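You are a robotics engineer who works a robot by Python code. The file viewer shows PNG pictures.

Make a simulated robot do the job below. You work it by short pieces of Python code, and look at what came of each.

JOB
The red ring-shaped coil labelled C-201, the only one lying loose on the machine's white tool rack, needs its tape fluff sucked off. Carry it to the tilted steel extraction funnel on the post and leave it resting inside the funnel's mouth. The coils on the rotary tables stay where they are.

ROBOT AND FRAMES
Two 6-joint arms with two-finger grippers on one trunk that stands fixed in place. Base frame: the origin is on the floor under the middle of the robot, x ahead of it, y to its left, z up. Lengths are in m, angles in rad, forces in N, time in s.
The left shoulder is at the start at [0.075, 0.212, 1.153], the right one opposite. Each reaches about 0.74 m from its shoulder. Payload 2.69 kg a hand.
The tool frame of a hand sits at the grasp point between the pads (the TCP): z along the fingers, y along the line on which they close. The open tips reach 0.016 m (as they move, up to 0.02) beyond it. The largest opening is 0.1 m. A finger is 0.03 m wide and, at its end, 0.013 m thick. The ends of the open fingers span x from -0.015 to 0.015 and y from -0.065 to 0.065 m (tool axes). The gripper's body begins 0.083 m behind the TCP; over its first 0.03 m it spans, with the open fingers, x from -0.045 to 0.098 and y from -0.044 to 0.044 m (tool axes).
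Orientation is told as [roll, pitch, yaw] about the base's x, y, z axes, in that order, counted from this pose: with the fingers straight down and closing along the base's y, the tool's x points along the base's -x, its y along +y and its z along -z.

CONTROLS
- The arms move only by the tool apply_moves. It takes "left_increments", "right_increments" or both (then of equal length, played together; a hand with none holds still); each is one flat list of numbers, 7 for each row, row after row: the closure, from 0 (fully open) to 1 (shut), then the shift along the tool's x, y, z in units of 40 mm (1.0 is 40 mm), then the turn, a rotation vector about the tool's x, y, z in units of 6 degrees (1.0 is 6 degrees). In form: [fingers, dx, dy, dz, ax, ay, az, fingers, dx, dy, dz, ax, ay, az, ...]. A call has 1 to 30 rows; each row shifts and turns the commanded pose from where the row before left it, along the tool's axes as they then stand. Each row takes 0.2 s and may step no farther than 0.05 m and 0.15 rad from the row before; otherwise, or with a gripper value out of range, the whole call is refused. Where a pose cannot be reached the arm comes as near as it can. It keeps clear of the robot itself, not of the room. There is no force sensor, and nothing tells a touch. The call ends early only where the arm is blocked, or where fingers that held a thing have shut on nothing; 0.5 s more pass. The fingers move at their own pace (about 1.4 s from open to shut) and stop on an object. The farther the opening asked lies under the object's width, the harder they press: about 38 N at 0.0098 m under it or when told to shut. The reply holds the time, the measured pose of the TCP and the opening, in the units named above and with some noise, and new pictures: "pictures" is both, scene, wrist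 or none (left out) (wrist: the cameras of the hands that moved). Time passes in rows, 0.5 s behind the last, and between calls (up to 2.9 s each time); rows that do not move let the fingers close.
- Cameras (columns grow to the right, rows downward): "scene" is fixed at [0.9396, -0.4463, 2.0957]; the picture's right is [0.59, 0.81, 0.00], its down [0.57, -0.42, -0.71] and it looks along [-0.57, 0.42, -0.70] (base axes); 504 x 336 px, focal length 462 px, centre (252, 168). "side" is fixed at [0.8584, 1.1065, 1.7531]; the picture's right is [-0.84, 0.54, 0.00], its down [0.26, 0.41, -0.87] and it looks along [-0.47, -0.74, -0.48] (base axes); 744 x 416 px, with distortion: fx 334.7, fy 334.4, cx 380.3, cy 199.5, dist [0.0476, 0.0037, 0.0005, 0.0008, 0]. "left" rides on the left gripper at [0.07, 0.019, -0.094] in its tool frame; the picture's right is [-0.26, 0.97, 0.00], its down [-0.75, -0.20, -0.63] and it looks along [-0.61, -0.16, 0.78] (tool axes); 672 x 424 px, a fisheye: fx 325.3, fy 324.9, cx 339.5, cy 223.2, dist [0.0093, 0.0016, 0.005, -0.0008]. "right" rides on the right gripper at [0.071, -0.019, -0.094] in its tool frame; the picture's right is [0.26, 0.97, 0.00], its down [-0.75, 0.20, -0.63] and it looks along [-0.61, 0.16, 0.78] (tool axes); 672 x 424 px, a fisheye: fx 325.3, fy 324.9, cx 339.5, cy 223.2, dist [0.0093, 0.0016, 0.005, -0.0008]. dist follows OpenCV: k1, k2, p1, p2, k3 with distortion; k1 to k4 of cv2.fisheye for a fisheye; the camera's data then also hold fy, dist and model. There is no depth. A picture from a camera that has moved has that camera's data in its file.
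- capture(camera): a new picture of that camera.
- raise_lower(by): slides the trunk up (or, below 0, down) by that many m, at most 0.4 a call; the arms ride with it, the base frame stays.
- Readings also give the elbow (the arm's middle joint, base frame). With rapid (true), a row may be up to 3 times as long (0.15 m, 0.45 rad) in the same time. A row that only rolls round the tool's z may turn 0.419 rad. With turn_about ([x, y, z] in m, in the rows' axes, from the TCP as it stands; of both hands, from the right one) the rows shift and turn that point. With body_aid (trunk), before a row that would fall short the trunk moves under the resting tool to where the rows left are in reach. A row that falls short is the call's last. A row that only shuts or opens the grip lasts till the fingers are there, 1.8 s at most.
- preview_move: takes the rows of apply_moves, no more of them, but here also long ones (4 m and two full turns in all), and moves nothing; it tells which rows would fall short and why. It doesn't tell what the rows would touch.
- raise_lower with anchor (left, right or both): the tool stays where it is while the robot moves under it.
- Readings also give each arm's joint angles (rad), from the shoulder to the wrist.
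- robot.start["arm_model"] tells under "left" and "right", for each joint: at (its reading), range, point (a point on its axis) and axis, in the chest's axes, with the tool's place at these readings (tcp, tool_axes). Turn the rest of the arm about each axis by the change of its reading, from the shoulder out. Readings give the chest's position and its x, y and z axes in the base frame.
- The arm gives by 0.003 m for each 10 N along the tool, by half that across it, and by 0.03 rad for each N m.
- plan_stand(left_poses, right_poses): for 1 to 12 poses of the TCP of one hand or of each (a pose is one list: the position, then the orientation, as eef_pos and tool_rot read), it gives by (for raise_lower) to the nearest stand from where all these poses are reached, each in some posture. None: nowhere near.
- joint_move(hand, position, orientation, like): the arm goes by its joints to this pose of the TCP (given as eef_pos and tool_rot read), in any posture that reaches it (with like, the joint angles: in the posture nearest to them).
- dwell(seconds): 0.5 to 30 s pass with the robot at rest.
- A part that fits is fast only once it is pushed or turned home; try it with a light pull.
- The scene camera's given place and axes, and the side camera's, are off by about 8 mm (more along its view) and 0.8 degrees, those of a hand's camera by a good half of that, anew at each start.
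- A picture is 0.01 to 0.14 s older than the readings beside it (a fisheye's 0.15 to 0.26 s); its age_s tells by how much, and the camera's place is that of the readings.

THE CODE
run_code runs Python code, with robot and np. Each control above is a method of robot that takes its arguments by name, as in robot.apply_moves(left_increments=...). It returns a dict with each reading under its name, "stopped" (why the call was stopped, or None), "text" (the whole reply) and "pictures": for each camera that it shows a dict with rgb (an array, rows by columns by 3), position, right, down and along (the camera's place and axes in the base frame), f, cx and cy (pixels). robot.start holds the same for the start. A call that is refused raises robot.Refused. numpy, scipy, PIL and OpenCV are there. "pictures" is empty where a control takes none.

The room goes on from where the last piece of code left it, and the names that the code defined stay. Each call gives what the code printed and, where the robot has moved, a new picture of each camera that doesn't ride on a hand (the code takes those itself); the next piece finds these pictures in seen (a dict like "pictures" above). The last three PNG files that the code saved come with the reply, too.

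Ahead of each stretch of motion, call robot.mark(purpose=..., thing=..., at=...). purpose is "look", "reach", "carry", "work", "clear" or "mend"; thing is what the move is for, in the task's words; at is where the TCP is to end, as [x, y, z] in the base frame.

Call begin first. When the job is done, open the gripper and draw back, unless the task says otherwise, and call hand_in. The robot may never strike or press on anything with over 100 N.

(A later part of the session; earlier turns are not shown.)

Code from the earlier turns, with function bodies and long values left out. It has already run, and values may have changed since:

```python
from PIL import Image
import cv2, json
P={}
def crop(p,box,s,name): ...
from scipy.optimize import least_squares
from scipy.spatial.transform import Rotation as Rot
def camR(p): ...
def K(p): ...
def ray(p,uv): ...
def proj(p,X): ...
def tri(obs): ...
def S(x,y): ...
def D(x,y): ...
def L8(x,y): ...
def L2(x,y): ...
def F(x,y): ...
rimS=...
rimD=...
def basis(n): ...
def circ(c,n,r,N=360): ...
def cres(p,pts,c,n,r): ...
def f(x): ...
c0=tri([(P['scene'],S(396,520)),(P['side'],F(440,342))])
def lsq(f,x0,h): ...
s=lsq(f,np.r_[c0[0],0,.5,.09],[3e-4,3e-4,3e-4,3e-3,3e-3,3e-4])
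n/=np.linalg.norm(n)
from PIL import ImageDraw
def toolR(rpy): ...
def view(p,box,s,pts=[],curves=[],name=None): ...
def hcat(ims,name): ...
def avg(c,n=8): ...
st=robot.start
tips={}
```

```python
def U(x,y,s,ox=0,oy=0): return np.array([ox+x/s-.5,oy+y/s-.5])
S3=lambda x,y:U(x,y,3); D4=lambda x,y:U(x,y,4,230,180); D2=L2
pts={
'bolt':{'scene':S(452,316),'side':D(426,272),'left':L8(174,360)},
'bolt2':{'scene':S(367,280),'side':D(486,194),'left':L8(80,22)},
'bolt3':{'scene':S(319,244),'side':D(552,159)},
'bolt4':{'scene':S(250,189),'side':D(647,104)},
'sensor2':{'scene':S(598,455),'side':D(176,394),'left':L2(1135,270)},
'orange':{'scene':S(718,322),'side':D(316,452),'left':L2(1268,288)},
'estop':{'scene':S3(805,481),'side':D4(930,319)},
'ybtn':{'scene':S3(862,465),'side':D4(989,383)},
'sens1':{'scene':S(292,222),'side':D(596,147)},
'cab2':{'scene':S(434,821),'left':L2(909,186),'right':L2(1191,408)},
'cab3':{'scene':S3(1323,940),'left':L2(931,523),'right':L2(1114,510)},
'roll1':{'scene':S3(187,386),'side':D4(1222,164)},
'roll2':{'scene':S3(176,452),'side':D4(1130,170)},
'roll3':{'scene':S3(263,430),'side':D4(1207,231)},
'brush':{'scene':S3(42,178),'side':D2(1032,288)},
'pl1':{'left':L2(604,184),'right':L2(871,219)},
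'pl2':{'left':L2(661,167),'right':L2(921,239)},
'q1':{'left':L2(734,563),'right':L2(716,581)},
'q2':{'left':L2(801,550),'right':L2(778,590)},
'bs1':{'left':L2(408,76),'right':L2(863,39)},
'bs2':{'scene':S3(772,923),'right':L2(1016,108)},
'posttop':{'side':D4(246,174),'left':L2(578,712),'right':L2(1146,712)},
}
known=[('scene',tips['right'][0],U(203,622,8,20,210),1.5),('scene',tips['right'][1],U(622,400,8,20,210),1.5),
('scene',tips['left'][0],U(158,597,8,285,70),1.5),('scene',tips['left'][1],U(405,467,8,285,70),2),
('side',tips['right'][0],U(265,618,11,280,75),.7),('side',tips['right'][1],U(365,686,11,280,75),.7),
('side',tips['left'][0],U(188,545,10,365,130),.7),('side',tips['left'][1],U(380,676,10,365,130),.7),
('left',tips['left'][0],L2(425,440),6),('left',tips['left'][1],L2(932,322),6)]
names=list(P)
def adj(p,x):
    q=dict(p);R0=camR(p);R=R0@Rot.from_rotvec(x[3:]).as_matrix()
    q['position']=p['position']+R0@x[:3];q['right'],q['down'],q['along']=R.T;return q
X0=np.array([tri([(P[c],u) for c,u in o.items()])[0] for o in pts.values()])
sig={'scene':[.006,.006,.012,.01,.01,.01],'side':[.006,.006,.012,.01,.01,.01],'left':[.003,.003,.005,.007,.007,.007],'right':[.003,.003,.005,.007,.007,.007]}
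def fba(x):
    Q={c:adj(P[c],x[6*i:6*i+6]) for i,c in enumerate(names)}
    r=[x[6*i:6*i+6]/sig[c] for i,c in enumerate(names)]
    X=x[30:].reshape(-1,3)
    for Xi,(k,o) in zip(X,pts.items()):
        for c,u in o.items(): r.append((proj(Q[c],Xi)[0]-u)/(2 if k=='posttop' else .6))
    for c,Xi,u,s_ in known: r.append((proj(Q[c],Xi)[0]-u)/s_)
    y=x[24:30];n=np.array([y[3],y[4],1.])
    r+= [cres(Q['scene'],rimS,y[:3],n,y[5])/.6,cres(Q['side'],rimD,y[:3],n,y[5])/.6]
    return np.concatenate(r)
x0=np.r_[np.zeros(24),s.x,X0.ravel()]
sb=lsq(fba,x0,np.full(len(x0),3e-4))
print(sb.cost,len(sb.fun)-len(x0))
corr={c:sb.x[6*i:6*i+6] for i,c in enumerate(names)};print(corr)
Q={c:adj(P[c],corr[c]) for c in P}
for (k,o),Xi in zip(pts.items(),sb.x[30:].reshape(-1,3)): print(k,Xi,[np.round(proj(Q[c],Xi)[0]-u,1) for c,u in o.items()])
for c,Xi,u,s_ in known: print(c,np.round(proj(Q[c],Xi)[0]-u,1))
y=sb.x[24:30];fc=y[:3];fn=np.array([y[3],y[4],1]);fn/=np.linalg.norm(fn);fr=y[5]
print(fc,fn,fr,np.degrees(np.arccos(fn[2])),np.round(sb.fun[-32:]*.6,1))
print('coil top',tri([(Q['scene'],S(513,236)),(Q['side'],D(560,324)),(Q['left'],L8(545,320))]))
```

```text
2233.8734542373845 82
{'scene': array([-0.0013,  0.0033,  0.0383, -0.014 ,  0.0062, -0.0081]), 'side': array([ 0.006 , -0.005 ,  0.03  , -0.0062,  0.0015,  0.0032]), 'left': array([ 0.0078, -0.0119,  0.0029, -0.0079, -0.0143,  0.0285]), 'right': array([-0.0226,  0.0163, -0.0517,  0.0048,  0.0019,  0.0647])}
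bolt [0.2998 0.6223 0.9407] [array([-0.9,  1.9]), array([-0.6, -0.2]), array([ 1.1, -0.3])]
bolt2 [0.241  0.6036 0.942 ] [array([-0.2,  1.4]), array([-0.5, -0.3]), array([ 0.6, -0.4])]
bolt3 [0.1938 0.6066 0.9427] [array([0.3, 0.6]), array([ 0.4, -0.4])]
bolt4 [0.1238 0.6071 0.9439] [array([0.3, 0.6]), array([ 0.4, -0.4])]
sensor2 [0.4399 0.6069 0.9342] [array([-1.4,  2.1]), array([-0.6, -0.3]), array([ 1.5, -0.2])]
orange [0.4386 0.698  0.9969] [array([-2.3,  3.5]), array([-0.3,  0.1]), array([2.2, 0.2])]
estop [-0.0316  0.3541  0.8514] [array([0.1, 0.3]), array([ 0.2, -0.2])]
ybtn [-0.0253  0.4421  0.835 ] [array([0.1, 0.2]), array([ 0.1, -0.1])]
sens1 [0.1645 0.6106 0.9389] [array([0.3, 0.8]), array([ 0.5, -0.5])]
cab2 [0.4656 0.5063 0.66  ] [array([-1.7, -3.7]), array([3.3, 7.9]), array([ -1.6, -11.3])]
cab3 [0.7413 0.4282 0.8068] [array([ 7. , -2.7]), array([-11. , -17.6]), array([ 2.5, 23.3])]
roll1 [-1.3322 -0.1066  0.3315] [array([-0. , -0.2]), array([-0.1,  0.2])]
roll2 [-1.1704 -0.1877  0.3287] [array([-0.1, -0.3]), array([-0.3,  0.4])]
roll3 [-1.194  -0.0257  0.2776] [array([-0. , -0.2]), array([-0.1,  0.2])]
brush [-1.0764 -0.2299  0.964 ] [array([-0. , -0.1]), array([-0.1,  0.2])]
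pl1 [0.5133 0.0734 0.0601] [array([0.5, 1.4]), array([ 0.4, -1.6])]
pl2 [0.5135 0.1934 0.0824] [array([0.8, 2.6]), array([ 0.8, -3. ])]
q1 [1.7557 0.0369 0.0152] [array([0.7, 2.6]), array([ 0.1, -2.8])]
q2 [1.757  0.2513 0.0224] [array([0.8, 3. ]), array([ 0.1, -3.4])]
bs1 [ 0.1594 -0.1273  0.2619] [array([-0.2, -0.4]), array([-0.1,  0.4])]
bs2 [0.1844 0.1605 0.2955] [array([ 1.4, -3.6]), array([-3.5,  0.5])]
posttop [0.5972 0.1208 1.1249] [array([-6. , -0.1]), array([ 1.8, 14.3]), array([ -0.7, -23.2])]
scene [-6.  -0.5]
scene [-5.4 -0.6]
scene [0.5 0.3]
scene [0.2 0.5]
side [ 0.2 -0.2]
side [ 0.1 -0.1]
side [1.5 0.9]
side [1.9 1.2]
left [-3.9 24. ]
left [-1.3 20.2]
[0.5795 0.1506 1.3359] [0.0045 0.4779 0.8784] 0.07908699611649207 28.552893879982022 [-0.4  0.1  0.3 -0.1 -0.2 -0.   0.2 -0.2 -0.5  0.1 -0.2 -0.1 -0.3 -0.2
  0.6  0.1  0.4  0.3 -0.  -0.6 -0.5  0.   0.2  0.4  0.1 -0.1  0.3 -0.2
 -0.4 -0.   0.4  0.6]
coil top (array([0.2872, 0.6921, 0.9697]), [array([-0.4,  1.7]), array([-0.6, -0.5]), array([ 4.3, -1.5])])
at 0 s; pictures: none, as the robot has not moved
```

```python
import itertools
for k,o in pts.items():
    for a,b in itertools.combinations(o,2):
        print(k,a,b,*tri([(P[a],o[a]),(P[b],o[b])]))
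print({c:P[c]['position'] for c in P})
hcat([view(P['right'],(520,180,672,424),4),view(P['left'],(200,300,340,424),6)],'a.png')
```

```text
bolt scene side [0.2996 0.636  0.9553] [array([2. , 3.5]), array([ 3.4, -3.4])]
bolt scene left [0.2921 0.6157 0.9656] [array([-3. ,  2.7]), array([9.7, 2.7])]
bolt side left [0.2977 0.6255 0.9299] [array([ 0.6, -0.1]), array([-0.6,  0.9])]
bolt2 scene side [0.2383 0.6152 0.9544] [array([1.8, 3.6]), array([ 3.3, -3.3])]
bolt2 scene left [0.2352 0.5899 0.9736] [array([-2.8,  2.2]), array([9.5, 2.6])]
bolt2 side left [0.2371 0.6056 0.931 ] [array([ 0.5, -0.1]), array([-0.6,  0.9])]
bolt3 scene side [0.1909 0.6156 0.9535] [array([1.8, 3.7]), array([ 3.3, -3.4])]
bolt4 scene side [0.1195 0.6158 0.9554] [array([1.6, 3.8]), array([ 3.3, -3.5])]
sensor2 scene side [0.4425 0.622  0.9481] [array([2.2, 3.2]), array([ 3.5, -3.2])]
sensor2 scene left [0.4321 0.6072 0.9516] [array([-2.9,  2.6]), array([7.6, 2.6])]
sensor2 side left [0.4432 0.6114 0.9238] [array([0.6, 0.1]), array([-0.6,  0.8])]
orange scene side [0.4438 0.7158 1.0178] [array([2.4, 3.5]), array([ 4.1, -3.9])]
orange scene left [0.4312 0.7075 1.0091] [array([-3.1,  4.2]), array([10.2,  2.8])]
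orange side left [0.4403 0.7043 0.9874] [array([ 1.2, -0. ]), array([-1.2,  1.4])]
estop scene side [-0.0397  0.357   0.8628] [array([1.5, 3.8]), array([ 2.6, -2.8])]
ybtn scene side [-0.0334  0.4468  0.8462] [array([1.5, 3.6]), array([ 2.6, -2.8])]
sens1 scene side [0.1609 0.6195 0.95  ] [array([1.8, 3.9]), array([ 3.5, -3.6])]
cab2 scene left [0.455  0.5143 0.6387] [array([-2.8,  0.9]), array([4.4, 1.9])]
cab2 scene right [0.4601 0.5299 0.6131] [array([-0.3,  3.6]), array([3.6, 0.1])]
cab2 left right [0.4619 0.5125 0.6115] [array([0.3, 1.4]), array([ 0.3, -0.9])]
cab3 scene left [0.7403 0.4209 0.847 ] [array([ 8.6, -5.3]), array([-12.2,  -4.6])]
cab3 scene right [0.7057 0.5289 0.6134] [array([-0.6,  3.8]), array([3.3, 0.3])]
cab3 left right [0.7069 0.4239 0.7725] [array([-19.5, -37.4]), array([ 3.9, 29.5])]
roll1 scene side [-1.364  -0.1144  0.3542] [array([1.2, 3.6]), array([ 1.9, -2.2])]
roll2 scene side [-1.2002 -0.1968  0.3498] [array([1.2, 3.4]), array([ 1.7, -2. ])]
roll3 scene side [-1.2243 -0.0321  0.2976] [array([1.2, 3.6]), array([ 1.9, -2.2])]
brush scene side [-1.101  -0.2399  0.9924] [array([1.3, 4.2]), array([ 1.6, -2.4])]
pl1 left right [0.5229 0.0573 0.0115] [array([0.1, 0.3]), array([ 0.1, -0.3])]
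pl2 left right [0.5218 0.1812 0.0203] [array([0.3, 1.2]), array([ 0.4, -1.1])]
q1 left right [1.7248 0.072  0.0214] [array([0.1, 0.6]), array([ 0.1, -0.5])]
q2 left right [1.7238 0.2828 0.0197] [array([0.1, 0.5]), array([ 0.1, -0.4])]
bs1 left right [ 0.1714 -0.1576  0.2385] [array([0.3, 0.7]), array([ 0.3, -0.7])]
bs2 scene right [0.1717 0.137  0.2837] [array([-1.4,  3.5]), array([4.4, 0.1])]
posttop side left [0.5923 0.1225 1.1184] [array([0.5, 0.9]), array([-1.3,  2.1])]
posttop side right [0.5876 0.1179 1.1168] [array([1.4, 0.3]), array([-1.7,  1.8])]
posttop left right [0.5882 0.1257 1.1149] [array([-0.2, -1.4]), array([-0.,  1.])]
{'scene': array([ 0.9396, -0.4463,  2.0957]), 'side': array([0.8584, 1.1065, 1.7531]), 'left': array([0.2002, 0.305 , 1.3361]), 'right': array([ 0.2089, -0.4508,  1.3354])}
at 0 s; pictures: a.png
```

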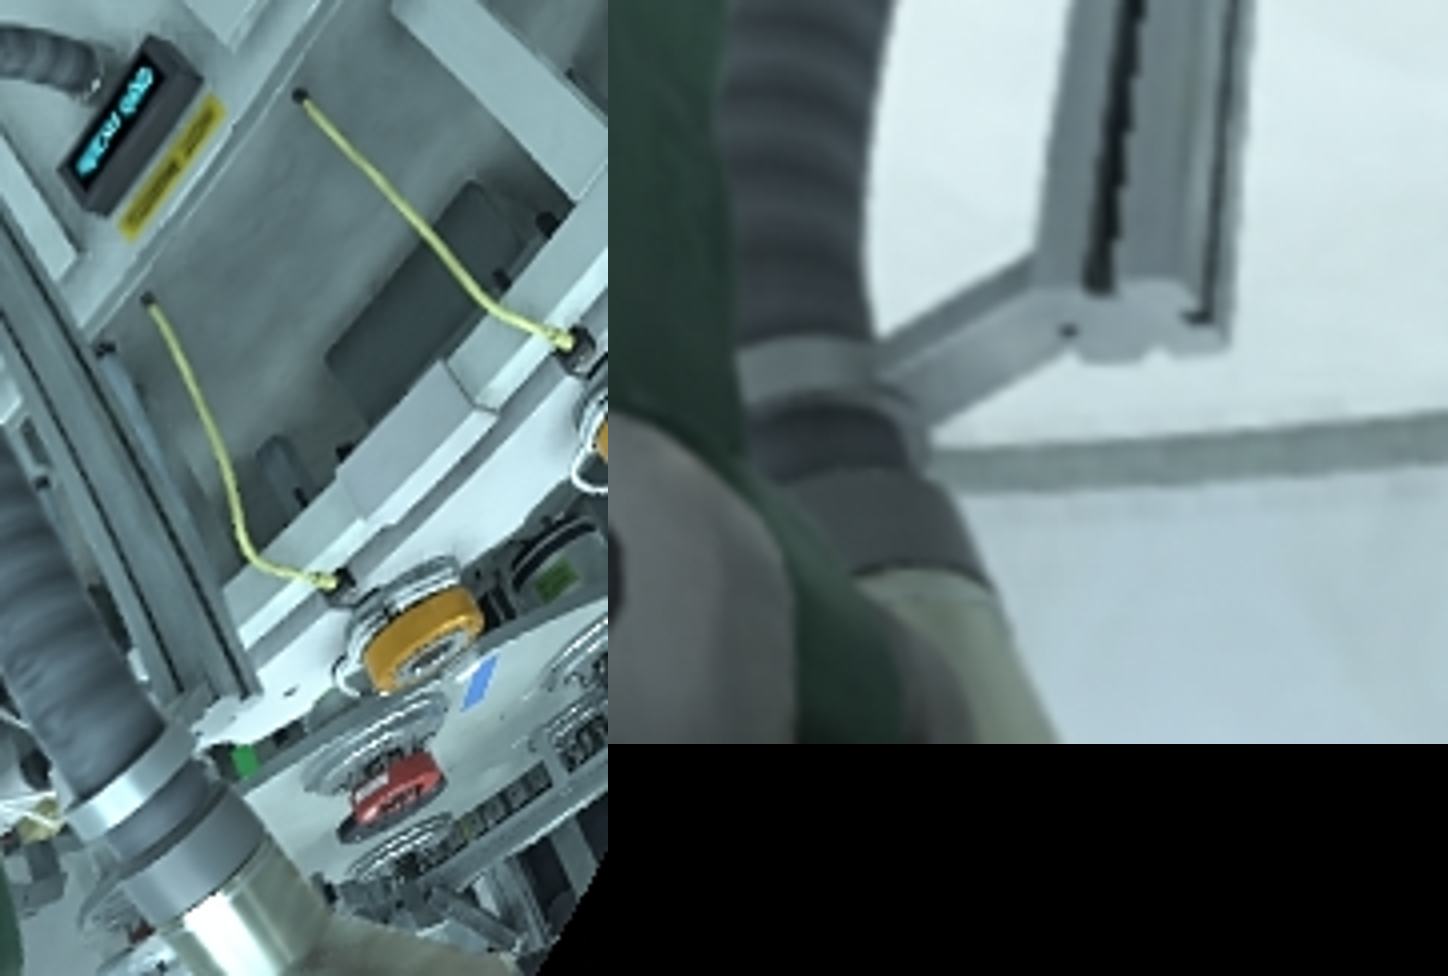

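```python
del pts['cab3']['left']
X0=np.array([tri([(P[c],u) for c,u in o.items()])[0] for o in pts.values()])
x0=np.r_[np.zeros(24),s.x,X0.ravel()]
sb=lsq(fba,x0,np.full(len(x0),3e-4))
print(sb.cost,len(sb.fun)-len(x0))
corr={c:sb.x[6*i:6*i+6] for i,c in enumerate(names)};print(corr)
Q={c:adj(P[c],corr[c]) for c in P}
for (k,o),Xi in zip(pts.items(),sb.x[30:].reshape(-1,3)): print(k,Xi,[np.round(proj(Q[c],Xi)[0]-u,1) for c,u in o.items()])
for c,Xi,u,s_ in known: print(c,np.round(proj(Q[c],Xi)[0]-u,1))
y=sb.x[24:30];fc=y[:3];fn=np.array([y[3],y[4],1]);fn/=np.linalg.norm(fn);fr=y[5]
print(fc,fn,fr,np.degrees(np.arccos(fn[2])),np.round(sb.fun[-32:]*.6,1))
ct,e=tri([(Q['scene'],S(513,236)),(Q['side'],D(560,324)),(Q['left'],L8(545,320))]);print(ct,e)
Z=np.array([0,0,1.])
def coilc(c,ro,ri,h,n=Z): return [circ(c,n,ro),circ(c,n,ri),circ(c-h*n,n,ro),circ(c-h*n,n,ri)]
cv=coilc(ct,.048,.027,.028)
hcat([view(Q['scene'],(378,125,428,175),10,curves=cv),view(Q['side'],(448,312,498,362),10,curves=cv),view(Q['left'],(580,0,663,83),6,curves=cv)],'a.png')
fcv=[circ(fc,fn,fr),circ(fc-.02*fn,fn,fr),circ(fc-.105*fn,fn,.028),circ(fc-.15*fn,fn,.028)]
hcat([view(Q['scene'],(315,170,425,290),7,curves=fcv),view(Q['side'],(245,140,325,230),9,curves=fcv)],'b.png')
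```

```text
15.18305551663698 80
{'scene': array([ 0.0028,  0.0005,  0.0177, -0.0154,  0.0013,  0.0052]), 'side': array([ 0.0028,  0.0004,  0.    , -0.005 ,  0.0076,  0.0005]), 'left': array([ 0.0021, -0.0008, -0.0007,  0.0036,  0.0087,  0.0078]), 'right': array([ 0.0005, -0.0004, -0.0015,  0.0044,  0.0009, -0.0003])}
bolt [0.2967 0.637  0.9302] [array([0.1, 0. ]), array([-0.2,  0. ]), array([ 0. , -0.1])]
bolt2 [0.2355 0.6173 0.9303] [array([ 0.3, -0.1]), array([-0.1, -0. ]), array([-0.1, -0.1])]
bolt3 [0.1868 0.6178 0.9282] [array([-0., -0.]), array([-0.,  0.])]
bolt4 [0.1151 0.6188 0.93  ] [array([-0. , -0.1]), array([-0.,  0.])]
sensor2 [0.442  0.6213 0.9252] [array([ 0.6, -0.1]), array([-0.5, -0.2]), array([-0. , -0.4])]
orange [0.4397 0.7155 0.9902] [array([-0.4,  0.4]), array([0.6, 0. ]), array([-0. ,  0.4])]
estop [-0.0454  0.3605  0.8373] [array([0., 0.]), array([ 0., -0.])]
ybtn [-0.0391  0.4505  0.8196] [array([-0.1, -0.2]), array([-0.1,  0.2])]
sens1 [0.1568 0.6221 0.9244] [array([0.1, 0.1]), array([ 0.1, -0.1])]
cab2 [0.4646 0.529  0.5971] [array([-0.4, -0.3]), array([0.3, 0.3]), array([-0.4, -0.3])]
cab3 [0.7117 0.5286 0.5981] [array([ 0., -0.]), array([-0.1, -0. ])]
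roll1 [-1.3917 -0.1078  0.3098] [array([-0., -0.]), array([-0.,  0.])]
roll2 [-1.2263 -0.1921  0.3061] [array([-0. , -0.1]), array([-0.1,  0.1])]
roll3 [-1.2507 -0.0258  0.252 ] [array([-0., -0.]), array([-0.,  0.])]
brush [-1.1155 -0.23    0.9648] [array([0. , 0.2]), array([ 0.1, -0.2])]
pl1 [ 0.5263  0.0702 -0.0234] [array([-0.1, -0.4]), array([-0.1,  0.4])]
pl2 [ 0.525   0.1968 -0.0134] [array([0.1, 0.4]), array([ 0.2, -0.5])]
q1 [ 1.755   0.0848 -0.0136] [array([0. , 0.1]), array([ 0. , -0.1])]
q2 [ 1.7538  0.3002 -0.0138] [array([-0. , -0.2]), array([-0. ,  0.2])]
bs1 [ 0.1667 -0.1507  0.2114] [array([-0., -0.]), array([-0.,  0.])]
bs2 [0.1696 0.148  0.2367] [array([-0.2,  0.5]), array([ 0.4, -0. ])]
posttop [0.5871 0.1303 1.1138] [array([-0.6,  0.9]), array([-0.5, -0.9]), array([0.7, 1.4])]
scene [ 0.9 -0.1]
scene [-0.2 -0.1]
scene [0.1 0.2]
scene [-0.7  0.2]
side [0.2 0. ]
side [0.1 0.1]
side [0.3 0. ]
side [ 0.2 -0.1]
left [2.1 0.3]
left [0.4 0.7]
[0.5849 0.1508 1.3347] [0.0126 0.488  0.8728] 0.08065358790576997 29.220000566169713 [-0.4  0.1  0.2 -0.2 -0.2 -0.   0.2 -0.1 -0.3  0.2 -0.2 -0.1 -0.3 -0.2
  0.6  0.1  0.2  0.2 -0.  -0.5 -0.4  0.1  0.3  0.4 -0.  -0.1  0.3 -0.1
 -0.4 -0.1  0.2  0.4]
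[0.2833 0.7076 0.9575] [array([0.1, 0.1]), array([-0.3, -0. ]), array([ 0.4, -0.7])]
at 0 s; pictures: a.png, b.png
```

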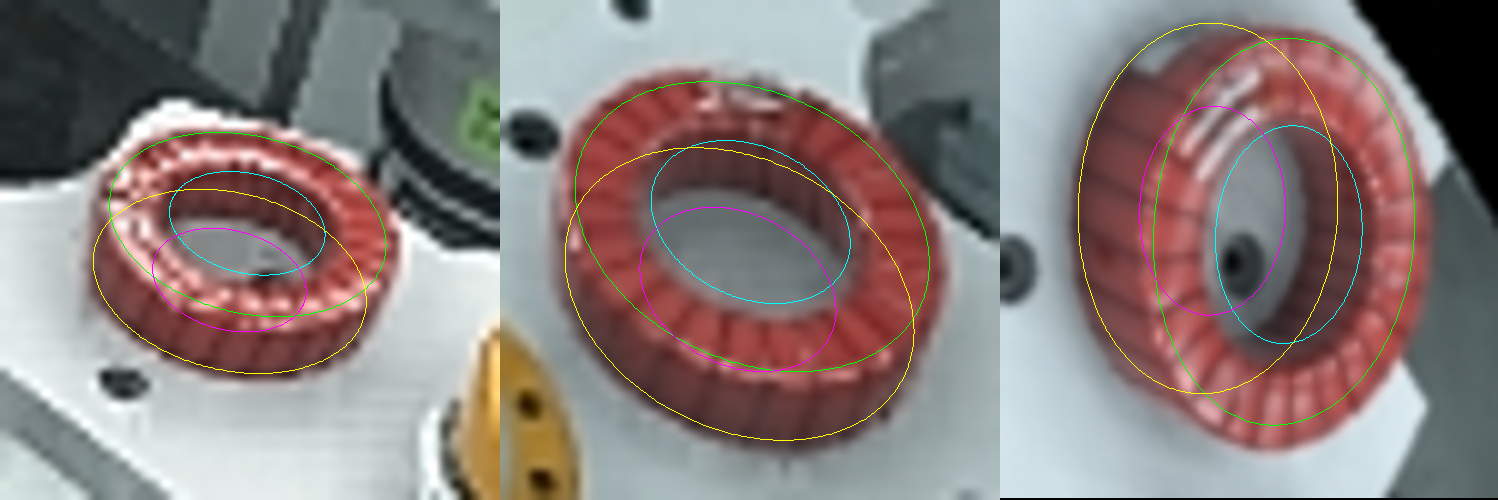

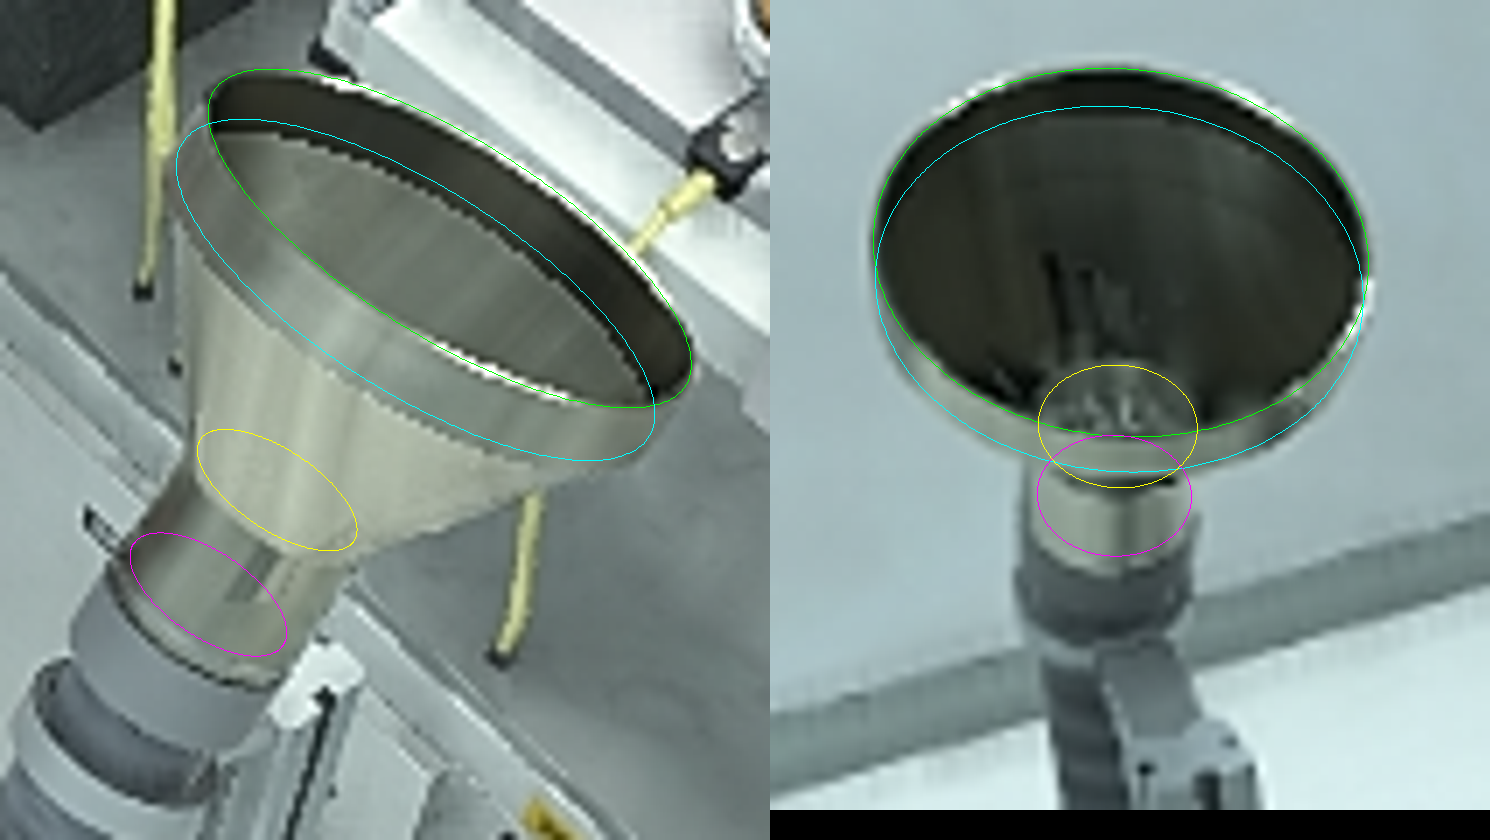

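```python
fba0=fba
idx={k:i for i,k in enumerate(pts)}
def fba2(x):
    X=x[30:].reshape(-1,3)
    return np.r_[fba0(x),[(X[idx[k],2]-.009)/.004 for k in ['pl1','pl2','q1','q2']],(X[idx['bs1'],1]+X[idx['bs2'],1])/.004]
sb=lsq(fba2,sb.x,np.full(len(sb.x),3e-4))
print(sb.cost)
corr={c:sb.x[6*i:6*i+6] for i,c in enumerate(names)};print(corr)
Q={c:adj(P[c],corr[c]) for c in P}
LM=dict(zip(pts,sb.x[30:].reshape(-1,3)));print(LM)
y=sb.x[24:30];fc=y[:3];fn=np.array([y[3],y[4],1]);fn/=np.linalg.norm(fn);fr=y[5]
print(fc,fn,fr)
ct,e=tri([(Q['scene'],S(513,236)),(Q['side'],D(560,324)),(Q['left'],L8(545,320))]);print(ct,e)
cv=coilc(ct,.0525,.03,.028)
hcat([view(Q['scene'],(378,125,428,175),10,curves=cv),view(Q['side'],(448,312,498,362),10,curves=cv),view(Q['left'],(580,0,663,83),6,curves=cv)],'a.png')
def bright(p,g=.55):
    q=dict(p);q['rgb']=(255*(p['rgb']/255.)**g).astype(np.uint8);return q
def gain(p,g=2.2):
    q=dict(p);q['rgb']=np.clip(p['rgb']*g,0,255).astype(np.uint8);return q
hcat([view(gain(Q['left']),(140,180,260,420),5),view(gain(Q['left']),(430,120,560,400),4.3)],'b.png')
```

```text
18.25389451388426
{'scene': array([ 0.0016,  0.0023,  0.021 , -0.014 ,  0.0018,  0.0044]), 'side': array([ 0.0033,  0.0005,  0.0046, -0.0044,  0.0071, -0.0003]), 'left': array([ 0.0028, -0.0006, -0.0025,  0.0005,  0.0059,  0.0053]), 'right': array([ 0.0013, -0.0008, -0.    ,  0.002 ,  0.0035,  0.0018])}
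{'bolt': array([0.2963, 0.635 , 0.9319]), 'bolt2': array([0.2353, 0.6154, 0.932 ]), 'bolt3': array([0.1868, 0.6161, 0.9301]), 'bolt4': array([0.1153, 0.617 , 0.932 ]), 'sensor2': array([0.4412, 0.6196, 0.927 ]), 'orange': array([0.4387, 0.7136, 0.9917]), 'estop': array([-0.0445,  0.3593,  0.8397]), 'ybtn': array([-0.0382,  0.4491,  0.8221]), 'sens1': array([0.1568, 0.6203, 0.9264]), 'cab2': array([0.4638, 0.5252, 0.6042]), 'cab3': array([0.7101, 0.5251, 0.6057]), 'roll1': array([-1.3834, -0.1073,  0.3166]), 'roll2': array([-1.2189, -0.1912,  0.3126]), 'roll3': array([-1.2432, -0.0256,  0.259 ]), 'brush': array([-1.1097, -0.2297,  0.9674]), 'pl1': array([0.5221, 0.0678, 0.0061]), 'pl2': array([0.5223, 0.1933, 0.0087]), 'q1': array([1.7361, 0.0831, 0.0091]), 'q2': array([1.7346, 0.2957, 0.0091]), 'bs1': array([ 0.1689, -0.1495,  0.2271]), 'bs2': array([0.1717, 0.148 , 0.246 ]), 'posttop': array([0.5867, 0.1304, 1.1163])}
[0.5837 0.1502 1.3342] [0.013  0.4868 0.8734] 0.08046195411935093
[0.2828 0.7055 0.9592] [array([0.1, 0.2]), array([-0.3, -0. ]), array([ 0.6, -0.7])]
at 0 s; pictures: a.png, b.png
```

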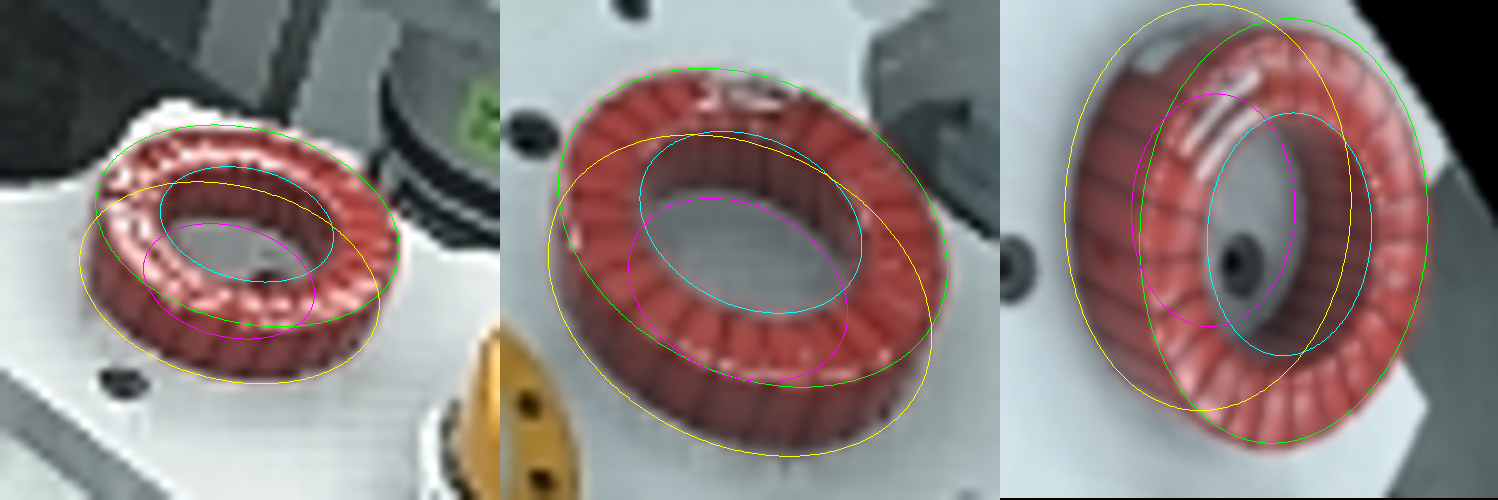

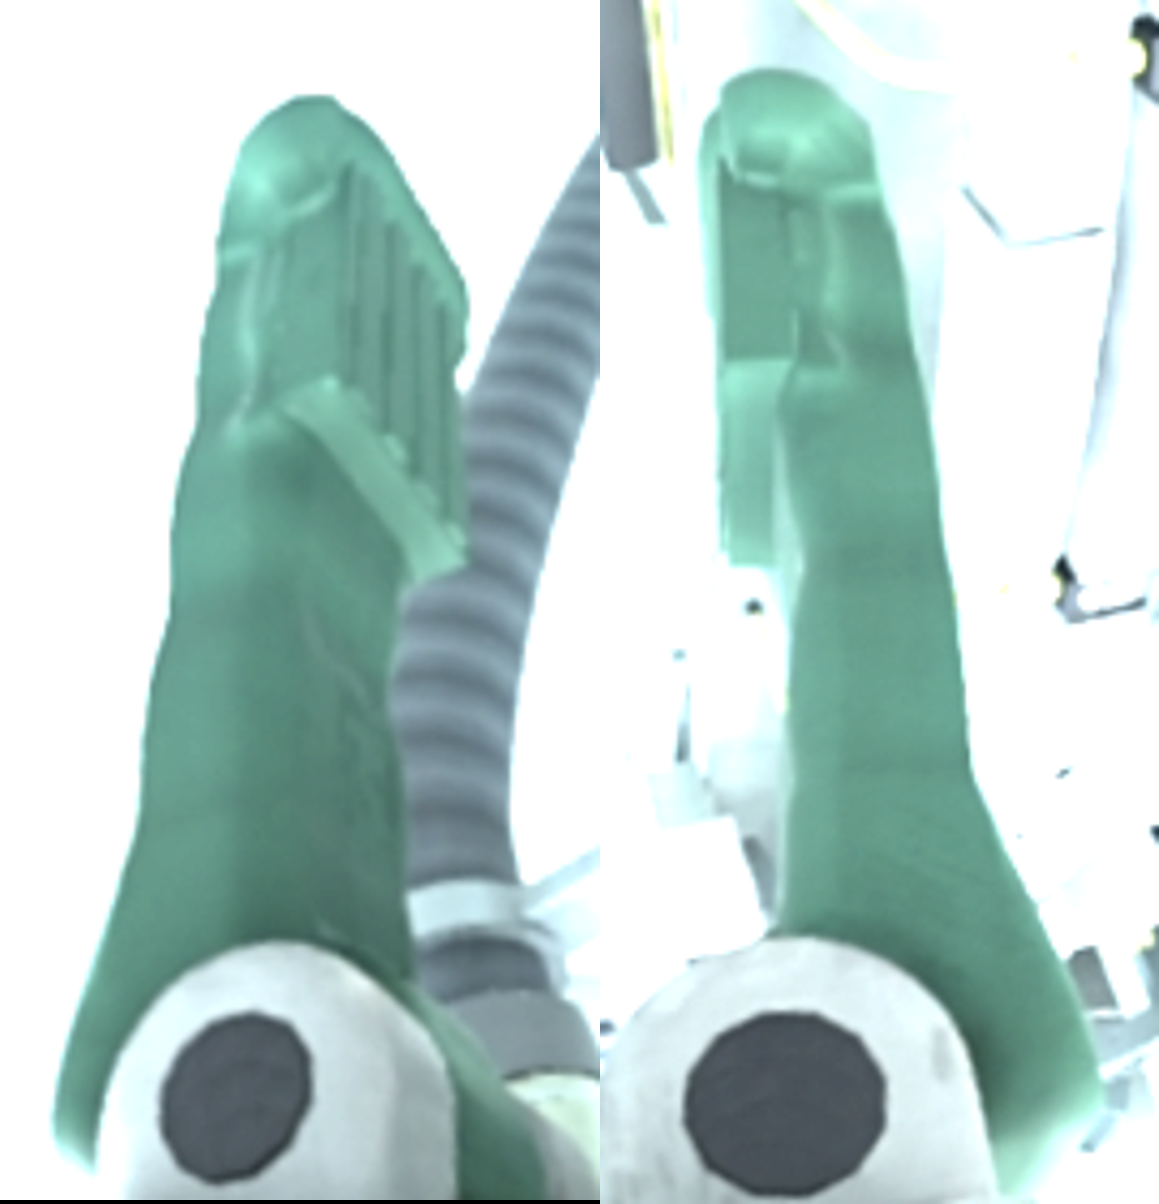

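```python
R0=toolR(st['left_tool_rot']);t0=np.array(st['left_eef_pos'])
def totool(p,R,t):
    q=dict(p);q['position']=R.T@(p['position']-t)
    for k in ['right','down','along']:q[k]=R.T@p[k]
    return q
ctool=totool(Q['left'],R0,t0);print(ctool['position'])
cm=dict(ctool)
for k in ['position','right','down','along']:cm[k]=ctool[k]*[1,-1,1]
A=lambda x,y:U(x,y,5,140,180);B=lambda x,y:U(x-600,y,4.3,430,120)
for k,a,b in [('padbase near',(335,378),(722,361)),('padbase far',(466,558),(728,565)),('padtip near',(340,178),(724,170)),('pivot',(236,1097),(786,1103)),('tip',(300,100),(785,72))]:
    print(k,tri([(cm,A(*a)),(ctool,B(*b))]))
am=st['arm_model']['left']
def fk(q,chest=np.array([0,0,1.1522])):
    R=np.eye(3);t=np.zeros(3);ps=[]
    for i in range(7):
        p=np.array(am['point'][i]);a=np.array(am['axis'][i])
        ps.append(R@p+t+chest)
        if np.linalg.norm(a)<.5: continue
        Ri=Rot.from_rotvec(a/np.linalg.norm(a)*(q[i]-am['at'][i])).as_matrix()
        t=t+R@(p-Ri@p);R=R@Ri
    return R@np.array(am['tcp'])+t+chest,R@np.array(am['tool_axes']).T,np.array(ps)
rng=np.array(am['range']);act=[0,1,3,4,5,6]
def ik(t,R,q0,cz=1.1522):
    ch=np.array([0,0,cz])
    def f(x):
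        q=np.zeros(7);q[act]=x;a,b,_=fk(q,ch)
        return np.r_[a-t,.2*Rot.from_matrix(b@R.T).as_rotvec()]
    s=least_squares(f,np.clip(np.array(q0)[act],rng[act,0]+1e-3,rng[act,1]-1e-3),bounds=(rng[act,0],rng[act,1]),max_nfev=60)
    q=np.zeros(7);q[act]=s.x;return q,np.linalg.norm(s.fun)
q0=np.array(st['left_joint angles'])
def allik(t,R,cz,n=14):
    out=[];g=np.random.default_rng(0)
    for i in range(n):
        q,e=ik(t,R,q0 if i==0 else g.uniform(rng[:,0],rng[:,1]),cz)
        if e<1e-3 and not any(np.abs(q-o).max()<.05 for o in out): out.append(q)
    return out
Rt=Rot.align_vectors([fn],[Z])[0].as_matrix()
for cz in [1.1522,1.26,1.37]:
    print('cz',cz)
    print(' grasp',*[np.round(q,2) for q in allik(ct+[0,-.04,0],toolR([0,0,0]),cz)])
    for side in [-1,1]:
        print(' place',side,*[np.round(q,2) for q in allik(fc-.03*fn+Rt@[0,.04*side,0],Rt@toolR([0,0,0]),cz)])
        print(' pre',side,*[np.round(q,2) for q in allik(fc+.06*fn+Rt@[0,.04*side,0],Rt@toolR([0,0,0]),cz)])
```

```text
[ 0.0714  0.0215 -0.0976]
padbase near (array([ 0.0095,  0.0424, -0.0215]), [array([0.1, 0.7]), array([-0.2, -0.8])])
padbase far (array([-0.0105,  0.0423, -0.0219]), [array([0.2, 1.1]), array([-0.3, -1.2])])
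padtip near (array([0.0099, 0.0504, 0.0031]), [array([0.3, 1.1]), array([-0.3, -1.3])])
pivot (array([ 0.0114,  0.0313, -0.0747]), [array([0., 1.]), array([-0.3, -1.3])])
tip (array([0.0083, 0.0627, 0.0215]), [array([0.3, 1.1]), array([-0.3, -1.3])])
cz 1.1522
 grasp [ 0.17  1.55  0.    0.61 -1.71  1.64  2.23] [-0.02  1.61  0.    1.2   1.62 -1.57 -0.38]
 place -1
 pre -1
 place 1
 pre 1
cz 1.26
 grasp [ 0.19  1.33  0.    0.5  -1.84  1.45  2.16] [ 0.06  1.31  0.    1.1   1.31 -1.5  -0.44]
 place -1
 pre -1
 place 1
 pre 1
cz 1.37
 grasp
 place -1 [ 1.49  0.43  0.    0.5  -2.25  1.96 -2.9 ]
 pre -1
 place 1
 pre 1 [ 1.8   0.51  0.    0.16  0.83 -2.01  0.15]
at 0 s; pictures: none, as the robot has not moved
```

```python
def Rg(yaw,lean): # lean>0: wrist toward the camera side
    return toolR([0,-np.radians(lean),np.radians(yaw)])
def marg(q): return np.minimum(q-rng[:,0],rng[:,1]-q)[act]
qg0=np.array([.17,1.55,0,.61,-1.71,1.64,-2.4]);qp0=np.array([1.49,.6,0,.5,-2,1.9,-2])
for lean in [0,10,20]:
  for yaw in [80,100,120]:
    R=Rg(yaw,lean);q,e=ik(ct+.041*R[:,1]-[0,0,.002],R,qg0)
    print('grasp',lean,yaw,np.round(q,2),round(e,4))
for lean in [0,10,20]:
  for yaw in [10,30,50,70,90,120]:
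    R=Rt@Rg(yaw,lean);o=[]
    for d in [-.037,.05]:
        q,e=ik(fc+d*fn+.036*R[:,1],R,qp0,1.375);o+=[np.round(q,2),round(e,4)]
    print('place',lean,yaw,*o)
```

```text
grasp 0 80 [ 0.39  1.53  0.    0.2  -1.94  1.62 -3.  ] 0.003
grasp 0 100 [ 0.17  1.56  0.    0.39 -1.73  1.62 -2.53] 0.0
grasp 0 120 [ 0.02  1.59  0.    0.55 -1.58  1.59 -2.07] 0.0
grasp 10 80 [-0.22  1.65  0.    0.66 -1.43  1.35 -2.71] 0.0
grasp 10 100 [-0.25  1.68  0.    0.75 -1.45  1.38 -2.27] 0.0
grasp 10 120 [-0.14  1.65  0.    0.78 -1.58  1.48 -1.87] 0.0
grasp 20 80 [-0.79  1.87  0.    0.9  -1.    0.93 -2.59] 0.0068
grasp 20 100 [-0.71  1.89  0.    0.97 -1.19  1.04 -2.09] 0.0017
grasp 20 120 [-0.19  1.69  0.    0.95 -1.71  1.45 -1.69] 0.0
place 0 10 [ 1.3   0.53  0.    0.65 -2.19  1.99 -2.8 ] 0.0 [ 1.6   0.64  0.    0.23 -2.31  2.01 -3.  ] 0.0027
place 0 30 [ 1.25  0.53  0.    0.76 -2.15  2.01 -2.39] 0.0046 [ 1.66  0.64  0.    0.12 -2.35  2.01 -2.71] 0.0107
place 0 50 [ 1.21  0.53  0.    0.86 -2.1   2.01 -1.97] 0.011 [ 1.71  0.63  0.    0.04 -2.38  2.01 -2.38] 0.0176
place 0 70 [ 1.2   0.52  0.    0.92 -2.08  2.01 -1.56] 0.0147 [ 1.73  0.62  0.    0.03 -2.38  2.01 -2.01] 0.0222
place 0 90 [ 1.21  0.5   0.    0.94 -2.08  2.01 -1.18] 0.0163 [ 1.75  0.6   0.    0.03 -2.37  2.01 -1.63] 0.0236
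place 0 120 [ 1.27  0.47  0.    0.87 -2.11  2.01 -0.66] 0.0138 [ 1.77  0.57  0.    0.03 -2.37  2.01 -1.07] 0.019
place 10 10 [ 1.17  0.55  0.    0.98 -2.16  1.94 -2.64] 0.0 [ 1.37  0.67  0.    0.76 -2.14  2.01 -2.74] 0.0043
place 10 30 [ 1.17  0.53  0.    1.05 -2.2   2.01 -2.25] 0.0001 [ 1.34  0.67  0.    0.84 -2.13  2.01 -2.35] 0.0202
place 10 50 [ 1.17  0.52  0.    1.06 -2.2   2.01 -1.89] 0.0157 [ 1.33  0.65  0.    0.88 -2.13  2.01 -1.98] 0.0359
place 10 70 [ 1.2   0.49  0.    1.01 -2.21  2.01 -1.55] 0.029 [ 1.79  0.58  0.    0.03 -2.55  2.   -2.  ] 0.0297
place 10 90 [ 1.51  0.43  0.    0.41 -2.43  2.01 -1.44] 0.0355 [ 1.81  0.56  0.    0.03 -2.55  2.01 -1.63] 0.0231
place 10 120 [ 1.61  0.41  0.    0.23 -2.45  2.01 -0.97] 0.0207 [ 1.81  0.53  0.    0.03 -2.51  2.01 -1.07] 0.0143
place 20 10 [ 1.07  0.56  0.    1.24 -2.19  1.87 -2.52] 0.0 [ 1.26  0.69  0.    1.06 -2.12  1.95 -2.59] 0.0
place 20 30 [ 1.11  0.52  0.    1.28 -2.3   2.   -2.16] 0.0 [ 1.26  0.68  0.    1.11 -2.18  2.01 -2.23] 0.0137
place 20 50 [ 1.14  0.5   0.    1.23 -2.32  2.01 -1.85] 0.0236 [ 1.28  0.66  0.    1.09 -2.2   2.01 -1.91] 0.0398
place 20 70 [ 1.24  0.46  0.    1.01 -2.38  2.01 -1.59] 0.0446 [ 1.82  0.53  0.    0.1  -2.7   2.01 -1.96] 0.0374
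place 20 90 [ 1.65  0.38  0.    0.23 -2.66  2.01 -1.5 ] 0.0357 [ 1.86  0.5   0.    0.03 -2.72  2.01 -1.62] 0.0224
place 20 120 [ 1.74  0.37  0.    0.03 -2.63  1.99 -1.03] 0.0075 [ 1.84  0.49  0.    0.03 -2.65  2.01 -1.09] 0.0267
at 0 s; pictures: none, as the robot has not moved
```

```python
qg0=np.array([.17,1.55,0,.61,-1.71,1.64,-1.]);qp0=np.array([1.3,.6,0,.9,-2,1.9,.2])
for cz in [1.1522]:
 for lean in [-10,-15,-20]:
  for yaw in [120,140,160,180]:
    R=Rg(yaw,lean);q,e=ik(ct+.041*R[:,1]-[0,0,.002],R,qg0,cz)
    print('grasp',lean,yaw,np.round(q,2),round(e,4))
for lean in [-10,-15,-20]:
  for yaw in [120,140,160,180]:
    R=Rt@Rg(yaw,lean);o=[]
    for d in [-.037,.05]:
        q,e=ik(fc+d*fn+.036*R[:,1],R,qp0,1.375);o+=[np.round(q,2),round(e,4)]
    print('place',lean,yaw,*o)
```

```text
grasp -10 120 [ 0.51  1.52  0.    0.03 -1.94  1.71 -2.41] 0.0002
grasp -10 140 [-0.    1.57  0.    0.47 -1.4   1.6  -1.8 ] 0.0
grasp -10 160 [-0.2   1.62  0.    0.66 -1.21  1.45 -1.34] 0.0
grasp -10 180 [-0.25  1.65  0.    0.76 -1.2   1.36 -0.91] 0.0
grasp -15 120 [ 0.44  1.52  0.    0.03 -1.82  1.73 -2.42] 0.0088
grasp -15 140 [ 0.06  1.54  0.    0.36 -1.38  1.64 -1.89] 0.0
grasp -15 160 [-0.32  1.63  0.    0.67 -1.03  1.39 -1.4 ] 0.0
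grasp -15 180 [-0.53  1.72  0.    0.84 -0.86  1.16 -0.99] 0.0
grasp -20 120 [ 0.37  1.52  0.    0.03 -1.7   1.76 -2.43] 0.0176
grasp -20 140 [ 0.18  1.51  0.    0.19 -1.44  1.7  -2.  ] 0.0
grasp -20 160 [-0.41  1.62  0.    0.68 -0.86  1.34 -1.46] 0.0
grasp -20 180 [-0.85  1.81  0.    0.92 -0.44  0.98 -1.17] 0.0031
place -10 120 [ 1.17  0.5   0.    1.02 -1.97  1.94 -0.58] 0.0 [ 1.34  0.63  0.    0.84 -1.91  2.01 -0.63] 0.0083
place -10 140 [ 1.2   0.48  0.    1.03 -2.04  1.93 -0.22] 0.0 [ 1.39  0.61  0.    0.83 -1.98  2.01 -0.28] 0.0037
place -10 160 [ 1.24  0.46  0.    1.   -2.12  1.92  0.12] 0.0 [ 1.44  0.58  0.    0.78 -2.08  2.01  0.03] 0.0007
place -10 180 [ 1.3   0.44  0.    0.92 -2.21  1.92  0.42] 0.0 [ 1.51  0.56  0.    0.68 -2.19  2.    0.32] 0.0
place -15 120 [ 1.12  0.52  0.    1.08 -1.9   1.87 -0.56] 0.0 [ 1.31  0.65  0.    0.89 -1.84  1.98 -0.6 ] 0.0
place -15 140 [ 1.14  0.5   0.    1.13 -1.99  1.86 -0.18] 0.0 [ 1.33  0.63  0.    0.94 -1.92  1.95 -0.23] 0.0
place -15 160 [ 1.18  0.47  0.    1.12 -2.1   1.87  0.17] 0.0 [ 1.37  0.6   0.    0.93 -2.03  1.96  0.11] 0.0
place -15 180 [ 1.24  0.44  0.    1.06 -2.22  1.89  0.48] 0.0 [ 1.44  0.57  0.    0.85 -2.16  1.97  0.4 ] 0.0
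place -20 120 [ 1.06  0.54  0.    1.14 -1.83  1.79 -0.54] 0.0 [ 1.25  0.67  0.    0.96 -1.75  1.9  -0.57] 0.0
place -20 140 [ 1.08  0.52  0.    1.22 -1.94  1.78 -0.14] 0.0 [ 1.26  0.65  0.    1.04 -1.85  1.88 -0.18] 0.0
place -20 160 [ 1.13  0.48  0.    1.24 -2.09  1.81  0.22] 0.0 [ 1.31  0.62  0.    1.06 -2.    1.89  0.17] 0.0
place -20 180 [ 1.19  0.44  0.    1.19 -2.24  1.86  0.54] 0.0 [ 1.38  0.58  0.    1.   -2.16  1.94  0.48] 0.0
at 0 s; pictures: none, as the robot has not moved
```

```python
from scipy.spatial.transform import Slerp
def rows(t,R,poses,grips):
    out=[]
    for (t1,R1),g in zip(poses,np.broadcast_to(grips,len(poses))):
        out+=[float(g),*(R.T@(t1-t)/.04),*(np.degrees(Rot.from_matrix(R.T@R1).as_rotvec())/6)];t,R=t1,R1
    return [float(v) for v in out]
def ease(n,a=.2,b=None):
    b=a if b is None else b
    u=(np.arange(n)+.5)/n;v=np.minimum(1,np.minimum(u/a,(1-u)/b));return np.cumsum(v)/v.sum()
def bez(ps,s):
    ps=[np.array(p,float) for p in ps]
    def B(u):
        q=ps
        while len(q)>1:q=[(1-u)*a+u*b for a,b in zip(q,q[1:])]
        return q[0]
    us=np.linspace(0,1,400);X=np.array([B(u) for u in us]);l=np.r_[0,np.cumsum(np.linalg.norm(np.diff(X,axis=0),axis=1))]
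    return [B(np.interp(k*l[-1],l,us)) for k in s]
def slerp(Ra,Rb,s): return Slerp([0,1],Rot.from_matrix([Ra,Rb]))(np.clip(s,0,1)).as_matrix()
def chk(r):
    a=np.array(r).reshape(-1,7);print('rows',len(a),'max step',np.linalg.norm(a[:,1:4],axis=1).max()*.04,np.radians(6)*np.linalg.norm(a[:,4:],axis=1).max())
RG=Rg(150,-16)
gp=ct+.0395*RG[:,1]
pre=gp-RG[:,2]*.012+[0,0,.065]
s_=ease(23,.18,.22)
path=list(zip(bez([t0,t0+[0.01,.2,-.02],pre+[0,0,.16],pre],s_),slerp(R0,RG,s_)))
r1=rows(t0,R0,path,np.minimum(.45,s_*.9));chk(r1)
q=q0
for t,R in path[::2]:
    q,e=ik(t,R,q);print(t,np.round(q,2),round(e,4),fk(q)[2][3])
print(robot.preview_move(left_increments=r1)['text'])
```

```text
rows 23 max step 0.02621649144323687 0.1424309112645382
[0.2702 0.2899 1.2396] [ 0.28  2.55  0.    1.74 -0.56  1.7  -2.94] 0.0 [0.0516 0.3732 1.3917]
[0.2712 0.3151 1.237 ] [ 0.3   2.44  0.    1.69 -0.64  1.77 -2.81] 0.0 [0.0559 0.3969 1.3743]
[0.2725 0.3632 1.2317] [ 0.36  2.25  0.    1.57 -0.81  1.91 -2.59] 0.0 [0.0648 0.4351 1.3366]
[0.2728 0.4151 1.2247] [ 0.34  2.15  0.    1.39 -0.94  2.01 -2.46] 0.0102 [0.0755 0.4512 1.3153]
[0.2721 0.4668 1.2155] [ 0.19  2.14  0.    1.15 -0.98  2.01 -2.44] 0.0229 [0.0857 0.4529 1.3119]
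[0.2705 0.5177 1.203 ] [ 0.05  2.11  0.    0.88 -1.01  2.01 -2.43] 0.0229 [0.0948 0.4583 1.3019]
[0.2682 0.5669 1.1852] [-0.05  2.06  0.    0.65 -1.03  2.01 -2.38] 0.0108 [0.099  0.4667 1.2859]
[0.2653 0.6122 1.1592] [-0.24  2.02  0.    0.47 -0.91  1.94 -2.29] 0.0 [0.1024 0.4735 1.2701]
[0.2625 0.6485 1.1219] [-1.15  2.08  0.    0.23 -0.1   1.84 -2.26] 0.0012 [0.1174 0.4783 1.245 ]
[0.2607 0.6683 1.0768] [-1.15  2.02  0.    0.41 -0.09  1.62 -2.02] 0.0036 [0.1033 0.4828 1.2398]
[0.2602 0.6727 1.0461] [-1.15  1.99  0.    0.53 -0.09  1.49 -1.87] 0.0025 [0.0957 0.4849 1.2369]
[0.2602 0.673  1.0357] [-1.15  1.98  0.    0.57 -0.09  1.44 -1.82] 0.0019 [0.0934 0.4855 1.236 ]
left hand would fall short: row 7, 8, 9 (row 7: joint 5 at its end (1 is at the shoulder); short by 0.021 m and 0.105 rad; another posture of the arm reaches the last pose; with body_aid the robot looks for a place from which the rows are in reach)
at 0 s; pictures: scene, side
```

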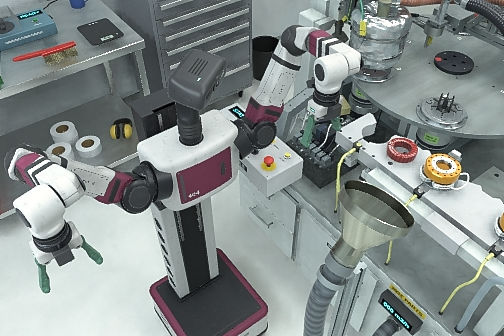

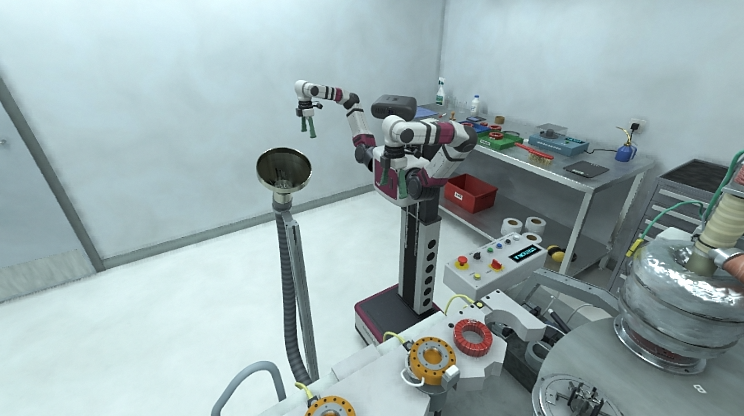

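```python
for cz in [1.1522,1.22]:
 for lean,yaw in [(-16,150),(-16,140),(-12,140),(-12,130),(16,110),(16,130),(16,150)]:
    R=Rg(yaw,lean);g=ct+.0395*R[:,1]*(1 if lean<0 else -1)-R[:,2]*.016-[0,0,.019]
    print(cz,lean,yaw,g)
    for dz in [0,.03,.06]:
        print('    ',dz,*[np.round(q,2) for q in allik(g+[0,0,dz],R,cz,10) if q[5]>0])
```

```text
1.1522 -16 150 [0.2592 0.6735 0.9556]
     0 [-0.13  1.57  0.    0.49 -1.18  1.53 -1.66]
     0.03 [-0.14  1.63  0.    0.48 -1.15  1.59 -1.65]
     0.06 [-0.09  1.67  0.    0.44 -1.17  1.66 -1.66]
1.1522 -16 140 [0.254  0.6781 0.9556]
     0 [ 0.14  1.52  0.    0.26 -1.45  1.67 -1.95]
     0.03 [ 0.19  1.58  0.    0.24 -1.49  1.73 -1.95]
     0.06 [ 0.34  1.62  0.    0.17 -1.62  1.8  -1.98]
1.1522 -12 140 [0.2549 0.6774 0.9558]
     0 [ 0.06  1.55  0.    0.38 -1.43  1.63 -1.86]
     0.03 [ 0.1   1.6   0.    0.37 -1.45  1.69 -1.86]
     0.06 [ 0.2   1.64  0.    0.32 -1.53  1.77 -1.88]
1.1522 -12 130 [0.2504 0.6827 0.9558]
     0 [ 0.34  1.52  0.    0.14 -1.73  1.7  -2.18]
     0.03 [ 0.44  1.57  0.    0.11 -1.82  1.76 -2.19]
     0.06 [ 0.64  1.61  0.    0.03 -2.01  1.81 -2.23]
1.1522 16 110 [0.3214 0.7149 0.9556]
     0 [ 0.66  1.4   0.    0.37 -2.41  1.54 -2.22]
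     0.03 [ 0.73  1.43  0.    0.37 -2.46  1.6  -2.25]
     0.06 [ 0.84  1.46  0.    0.34 -2.55  1.65 -2.28]
1.1522 16 130 [0.3159 0.7275 0.9556]
     0
     0.03
     0.06
1.1522 16 150 [0.3064 0.7375 0.9556]
     0
     0.03
     0.06
1.22 -16 150 [0.2592 0.6735 0.9556]
     0 [-0.03  1.41  0.    0.41 -1.33  1.45 -1.73]
     0.03 [-0.09  1.48  0.    0.47 -1.26  1.49 -1.69]
     0.06 [-0.12  1.55  0.    0.49 -1.2   1.52 -1.66]
1.22 -16 140 [0.254  0.6781 0.9556]
     0 [ 0.24  1.39  0.    0.11 -1.57  1.56 -2.07]
     0.03 [ 0.16  1.45  0.    0.22 -1.49  1.61 -1.99]
     0.06 [ 0.14  1.51  0.    0.26 -1.46  1.66 -1.96]
1.22 -12 140 [0.2549 0.6774 0.9558]
     0 [ 0.11  1.41  0.    0.31 -1.52  1.52 -1.93]
     0.03 [ 0.07  1.47  0.    0.36 -1.47  1.57 -1.89]
     0.06 [ 0.06  1.53  0.    0.38 -1.44  1.62 -1.86]
1.22 -12 130 [0.2504 0.6827 0.9558]
     0
     0.03 [ 0.35  1.45  0.    0.08 -1.75  1.63 -2.23]
     0.06 [ 0.33  1.5   0.    0.14 -1.72  1.69 -2.18]
1.22 16 110 [0.3214 0.7149 0.9556]
     0 [ 0.65  1.3   0.    0.21 -2.43  1.35 -2.26]
     0.03 [ 0.62  1.34  0.    0.32 -2.4   1.44 -2.22]
     0.06 [ 0.65  1.39  0.    0.36 -2.41  1.52 -2.22]
1.22 16 130 [0.3159 0.7275 0.9556]
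     0
     0.03
     0.06
1.22 16 150 [0.3064 0.7375 0.9556]
     0
     0.03
     0.06
at 0 s; pictures: none, as the robot has not moved
```

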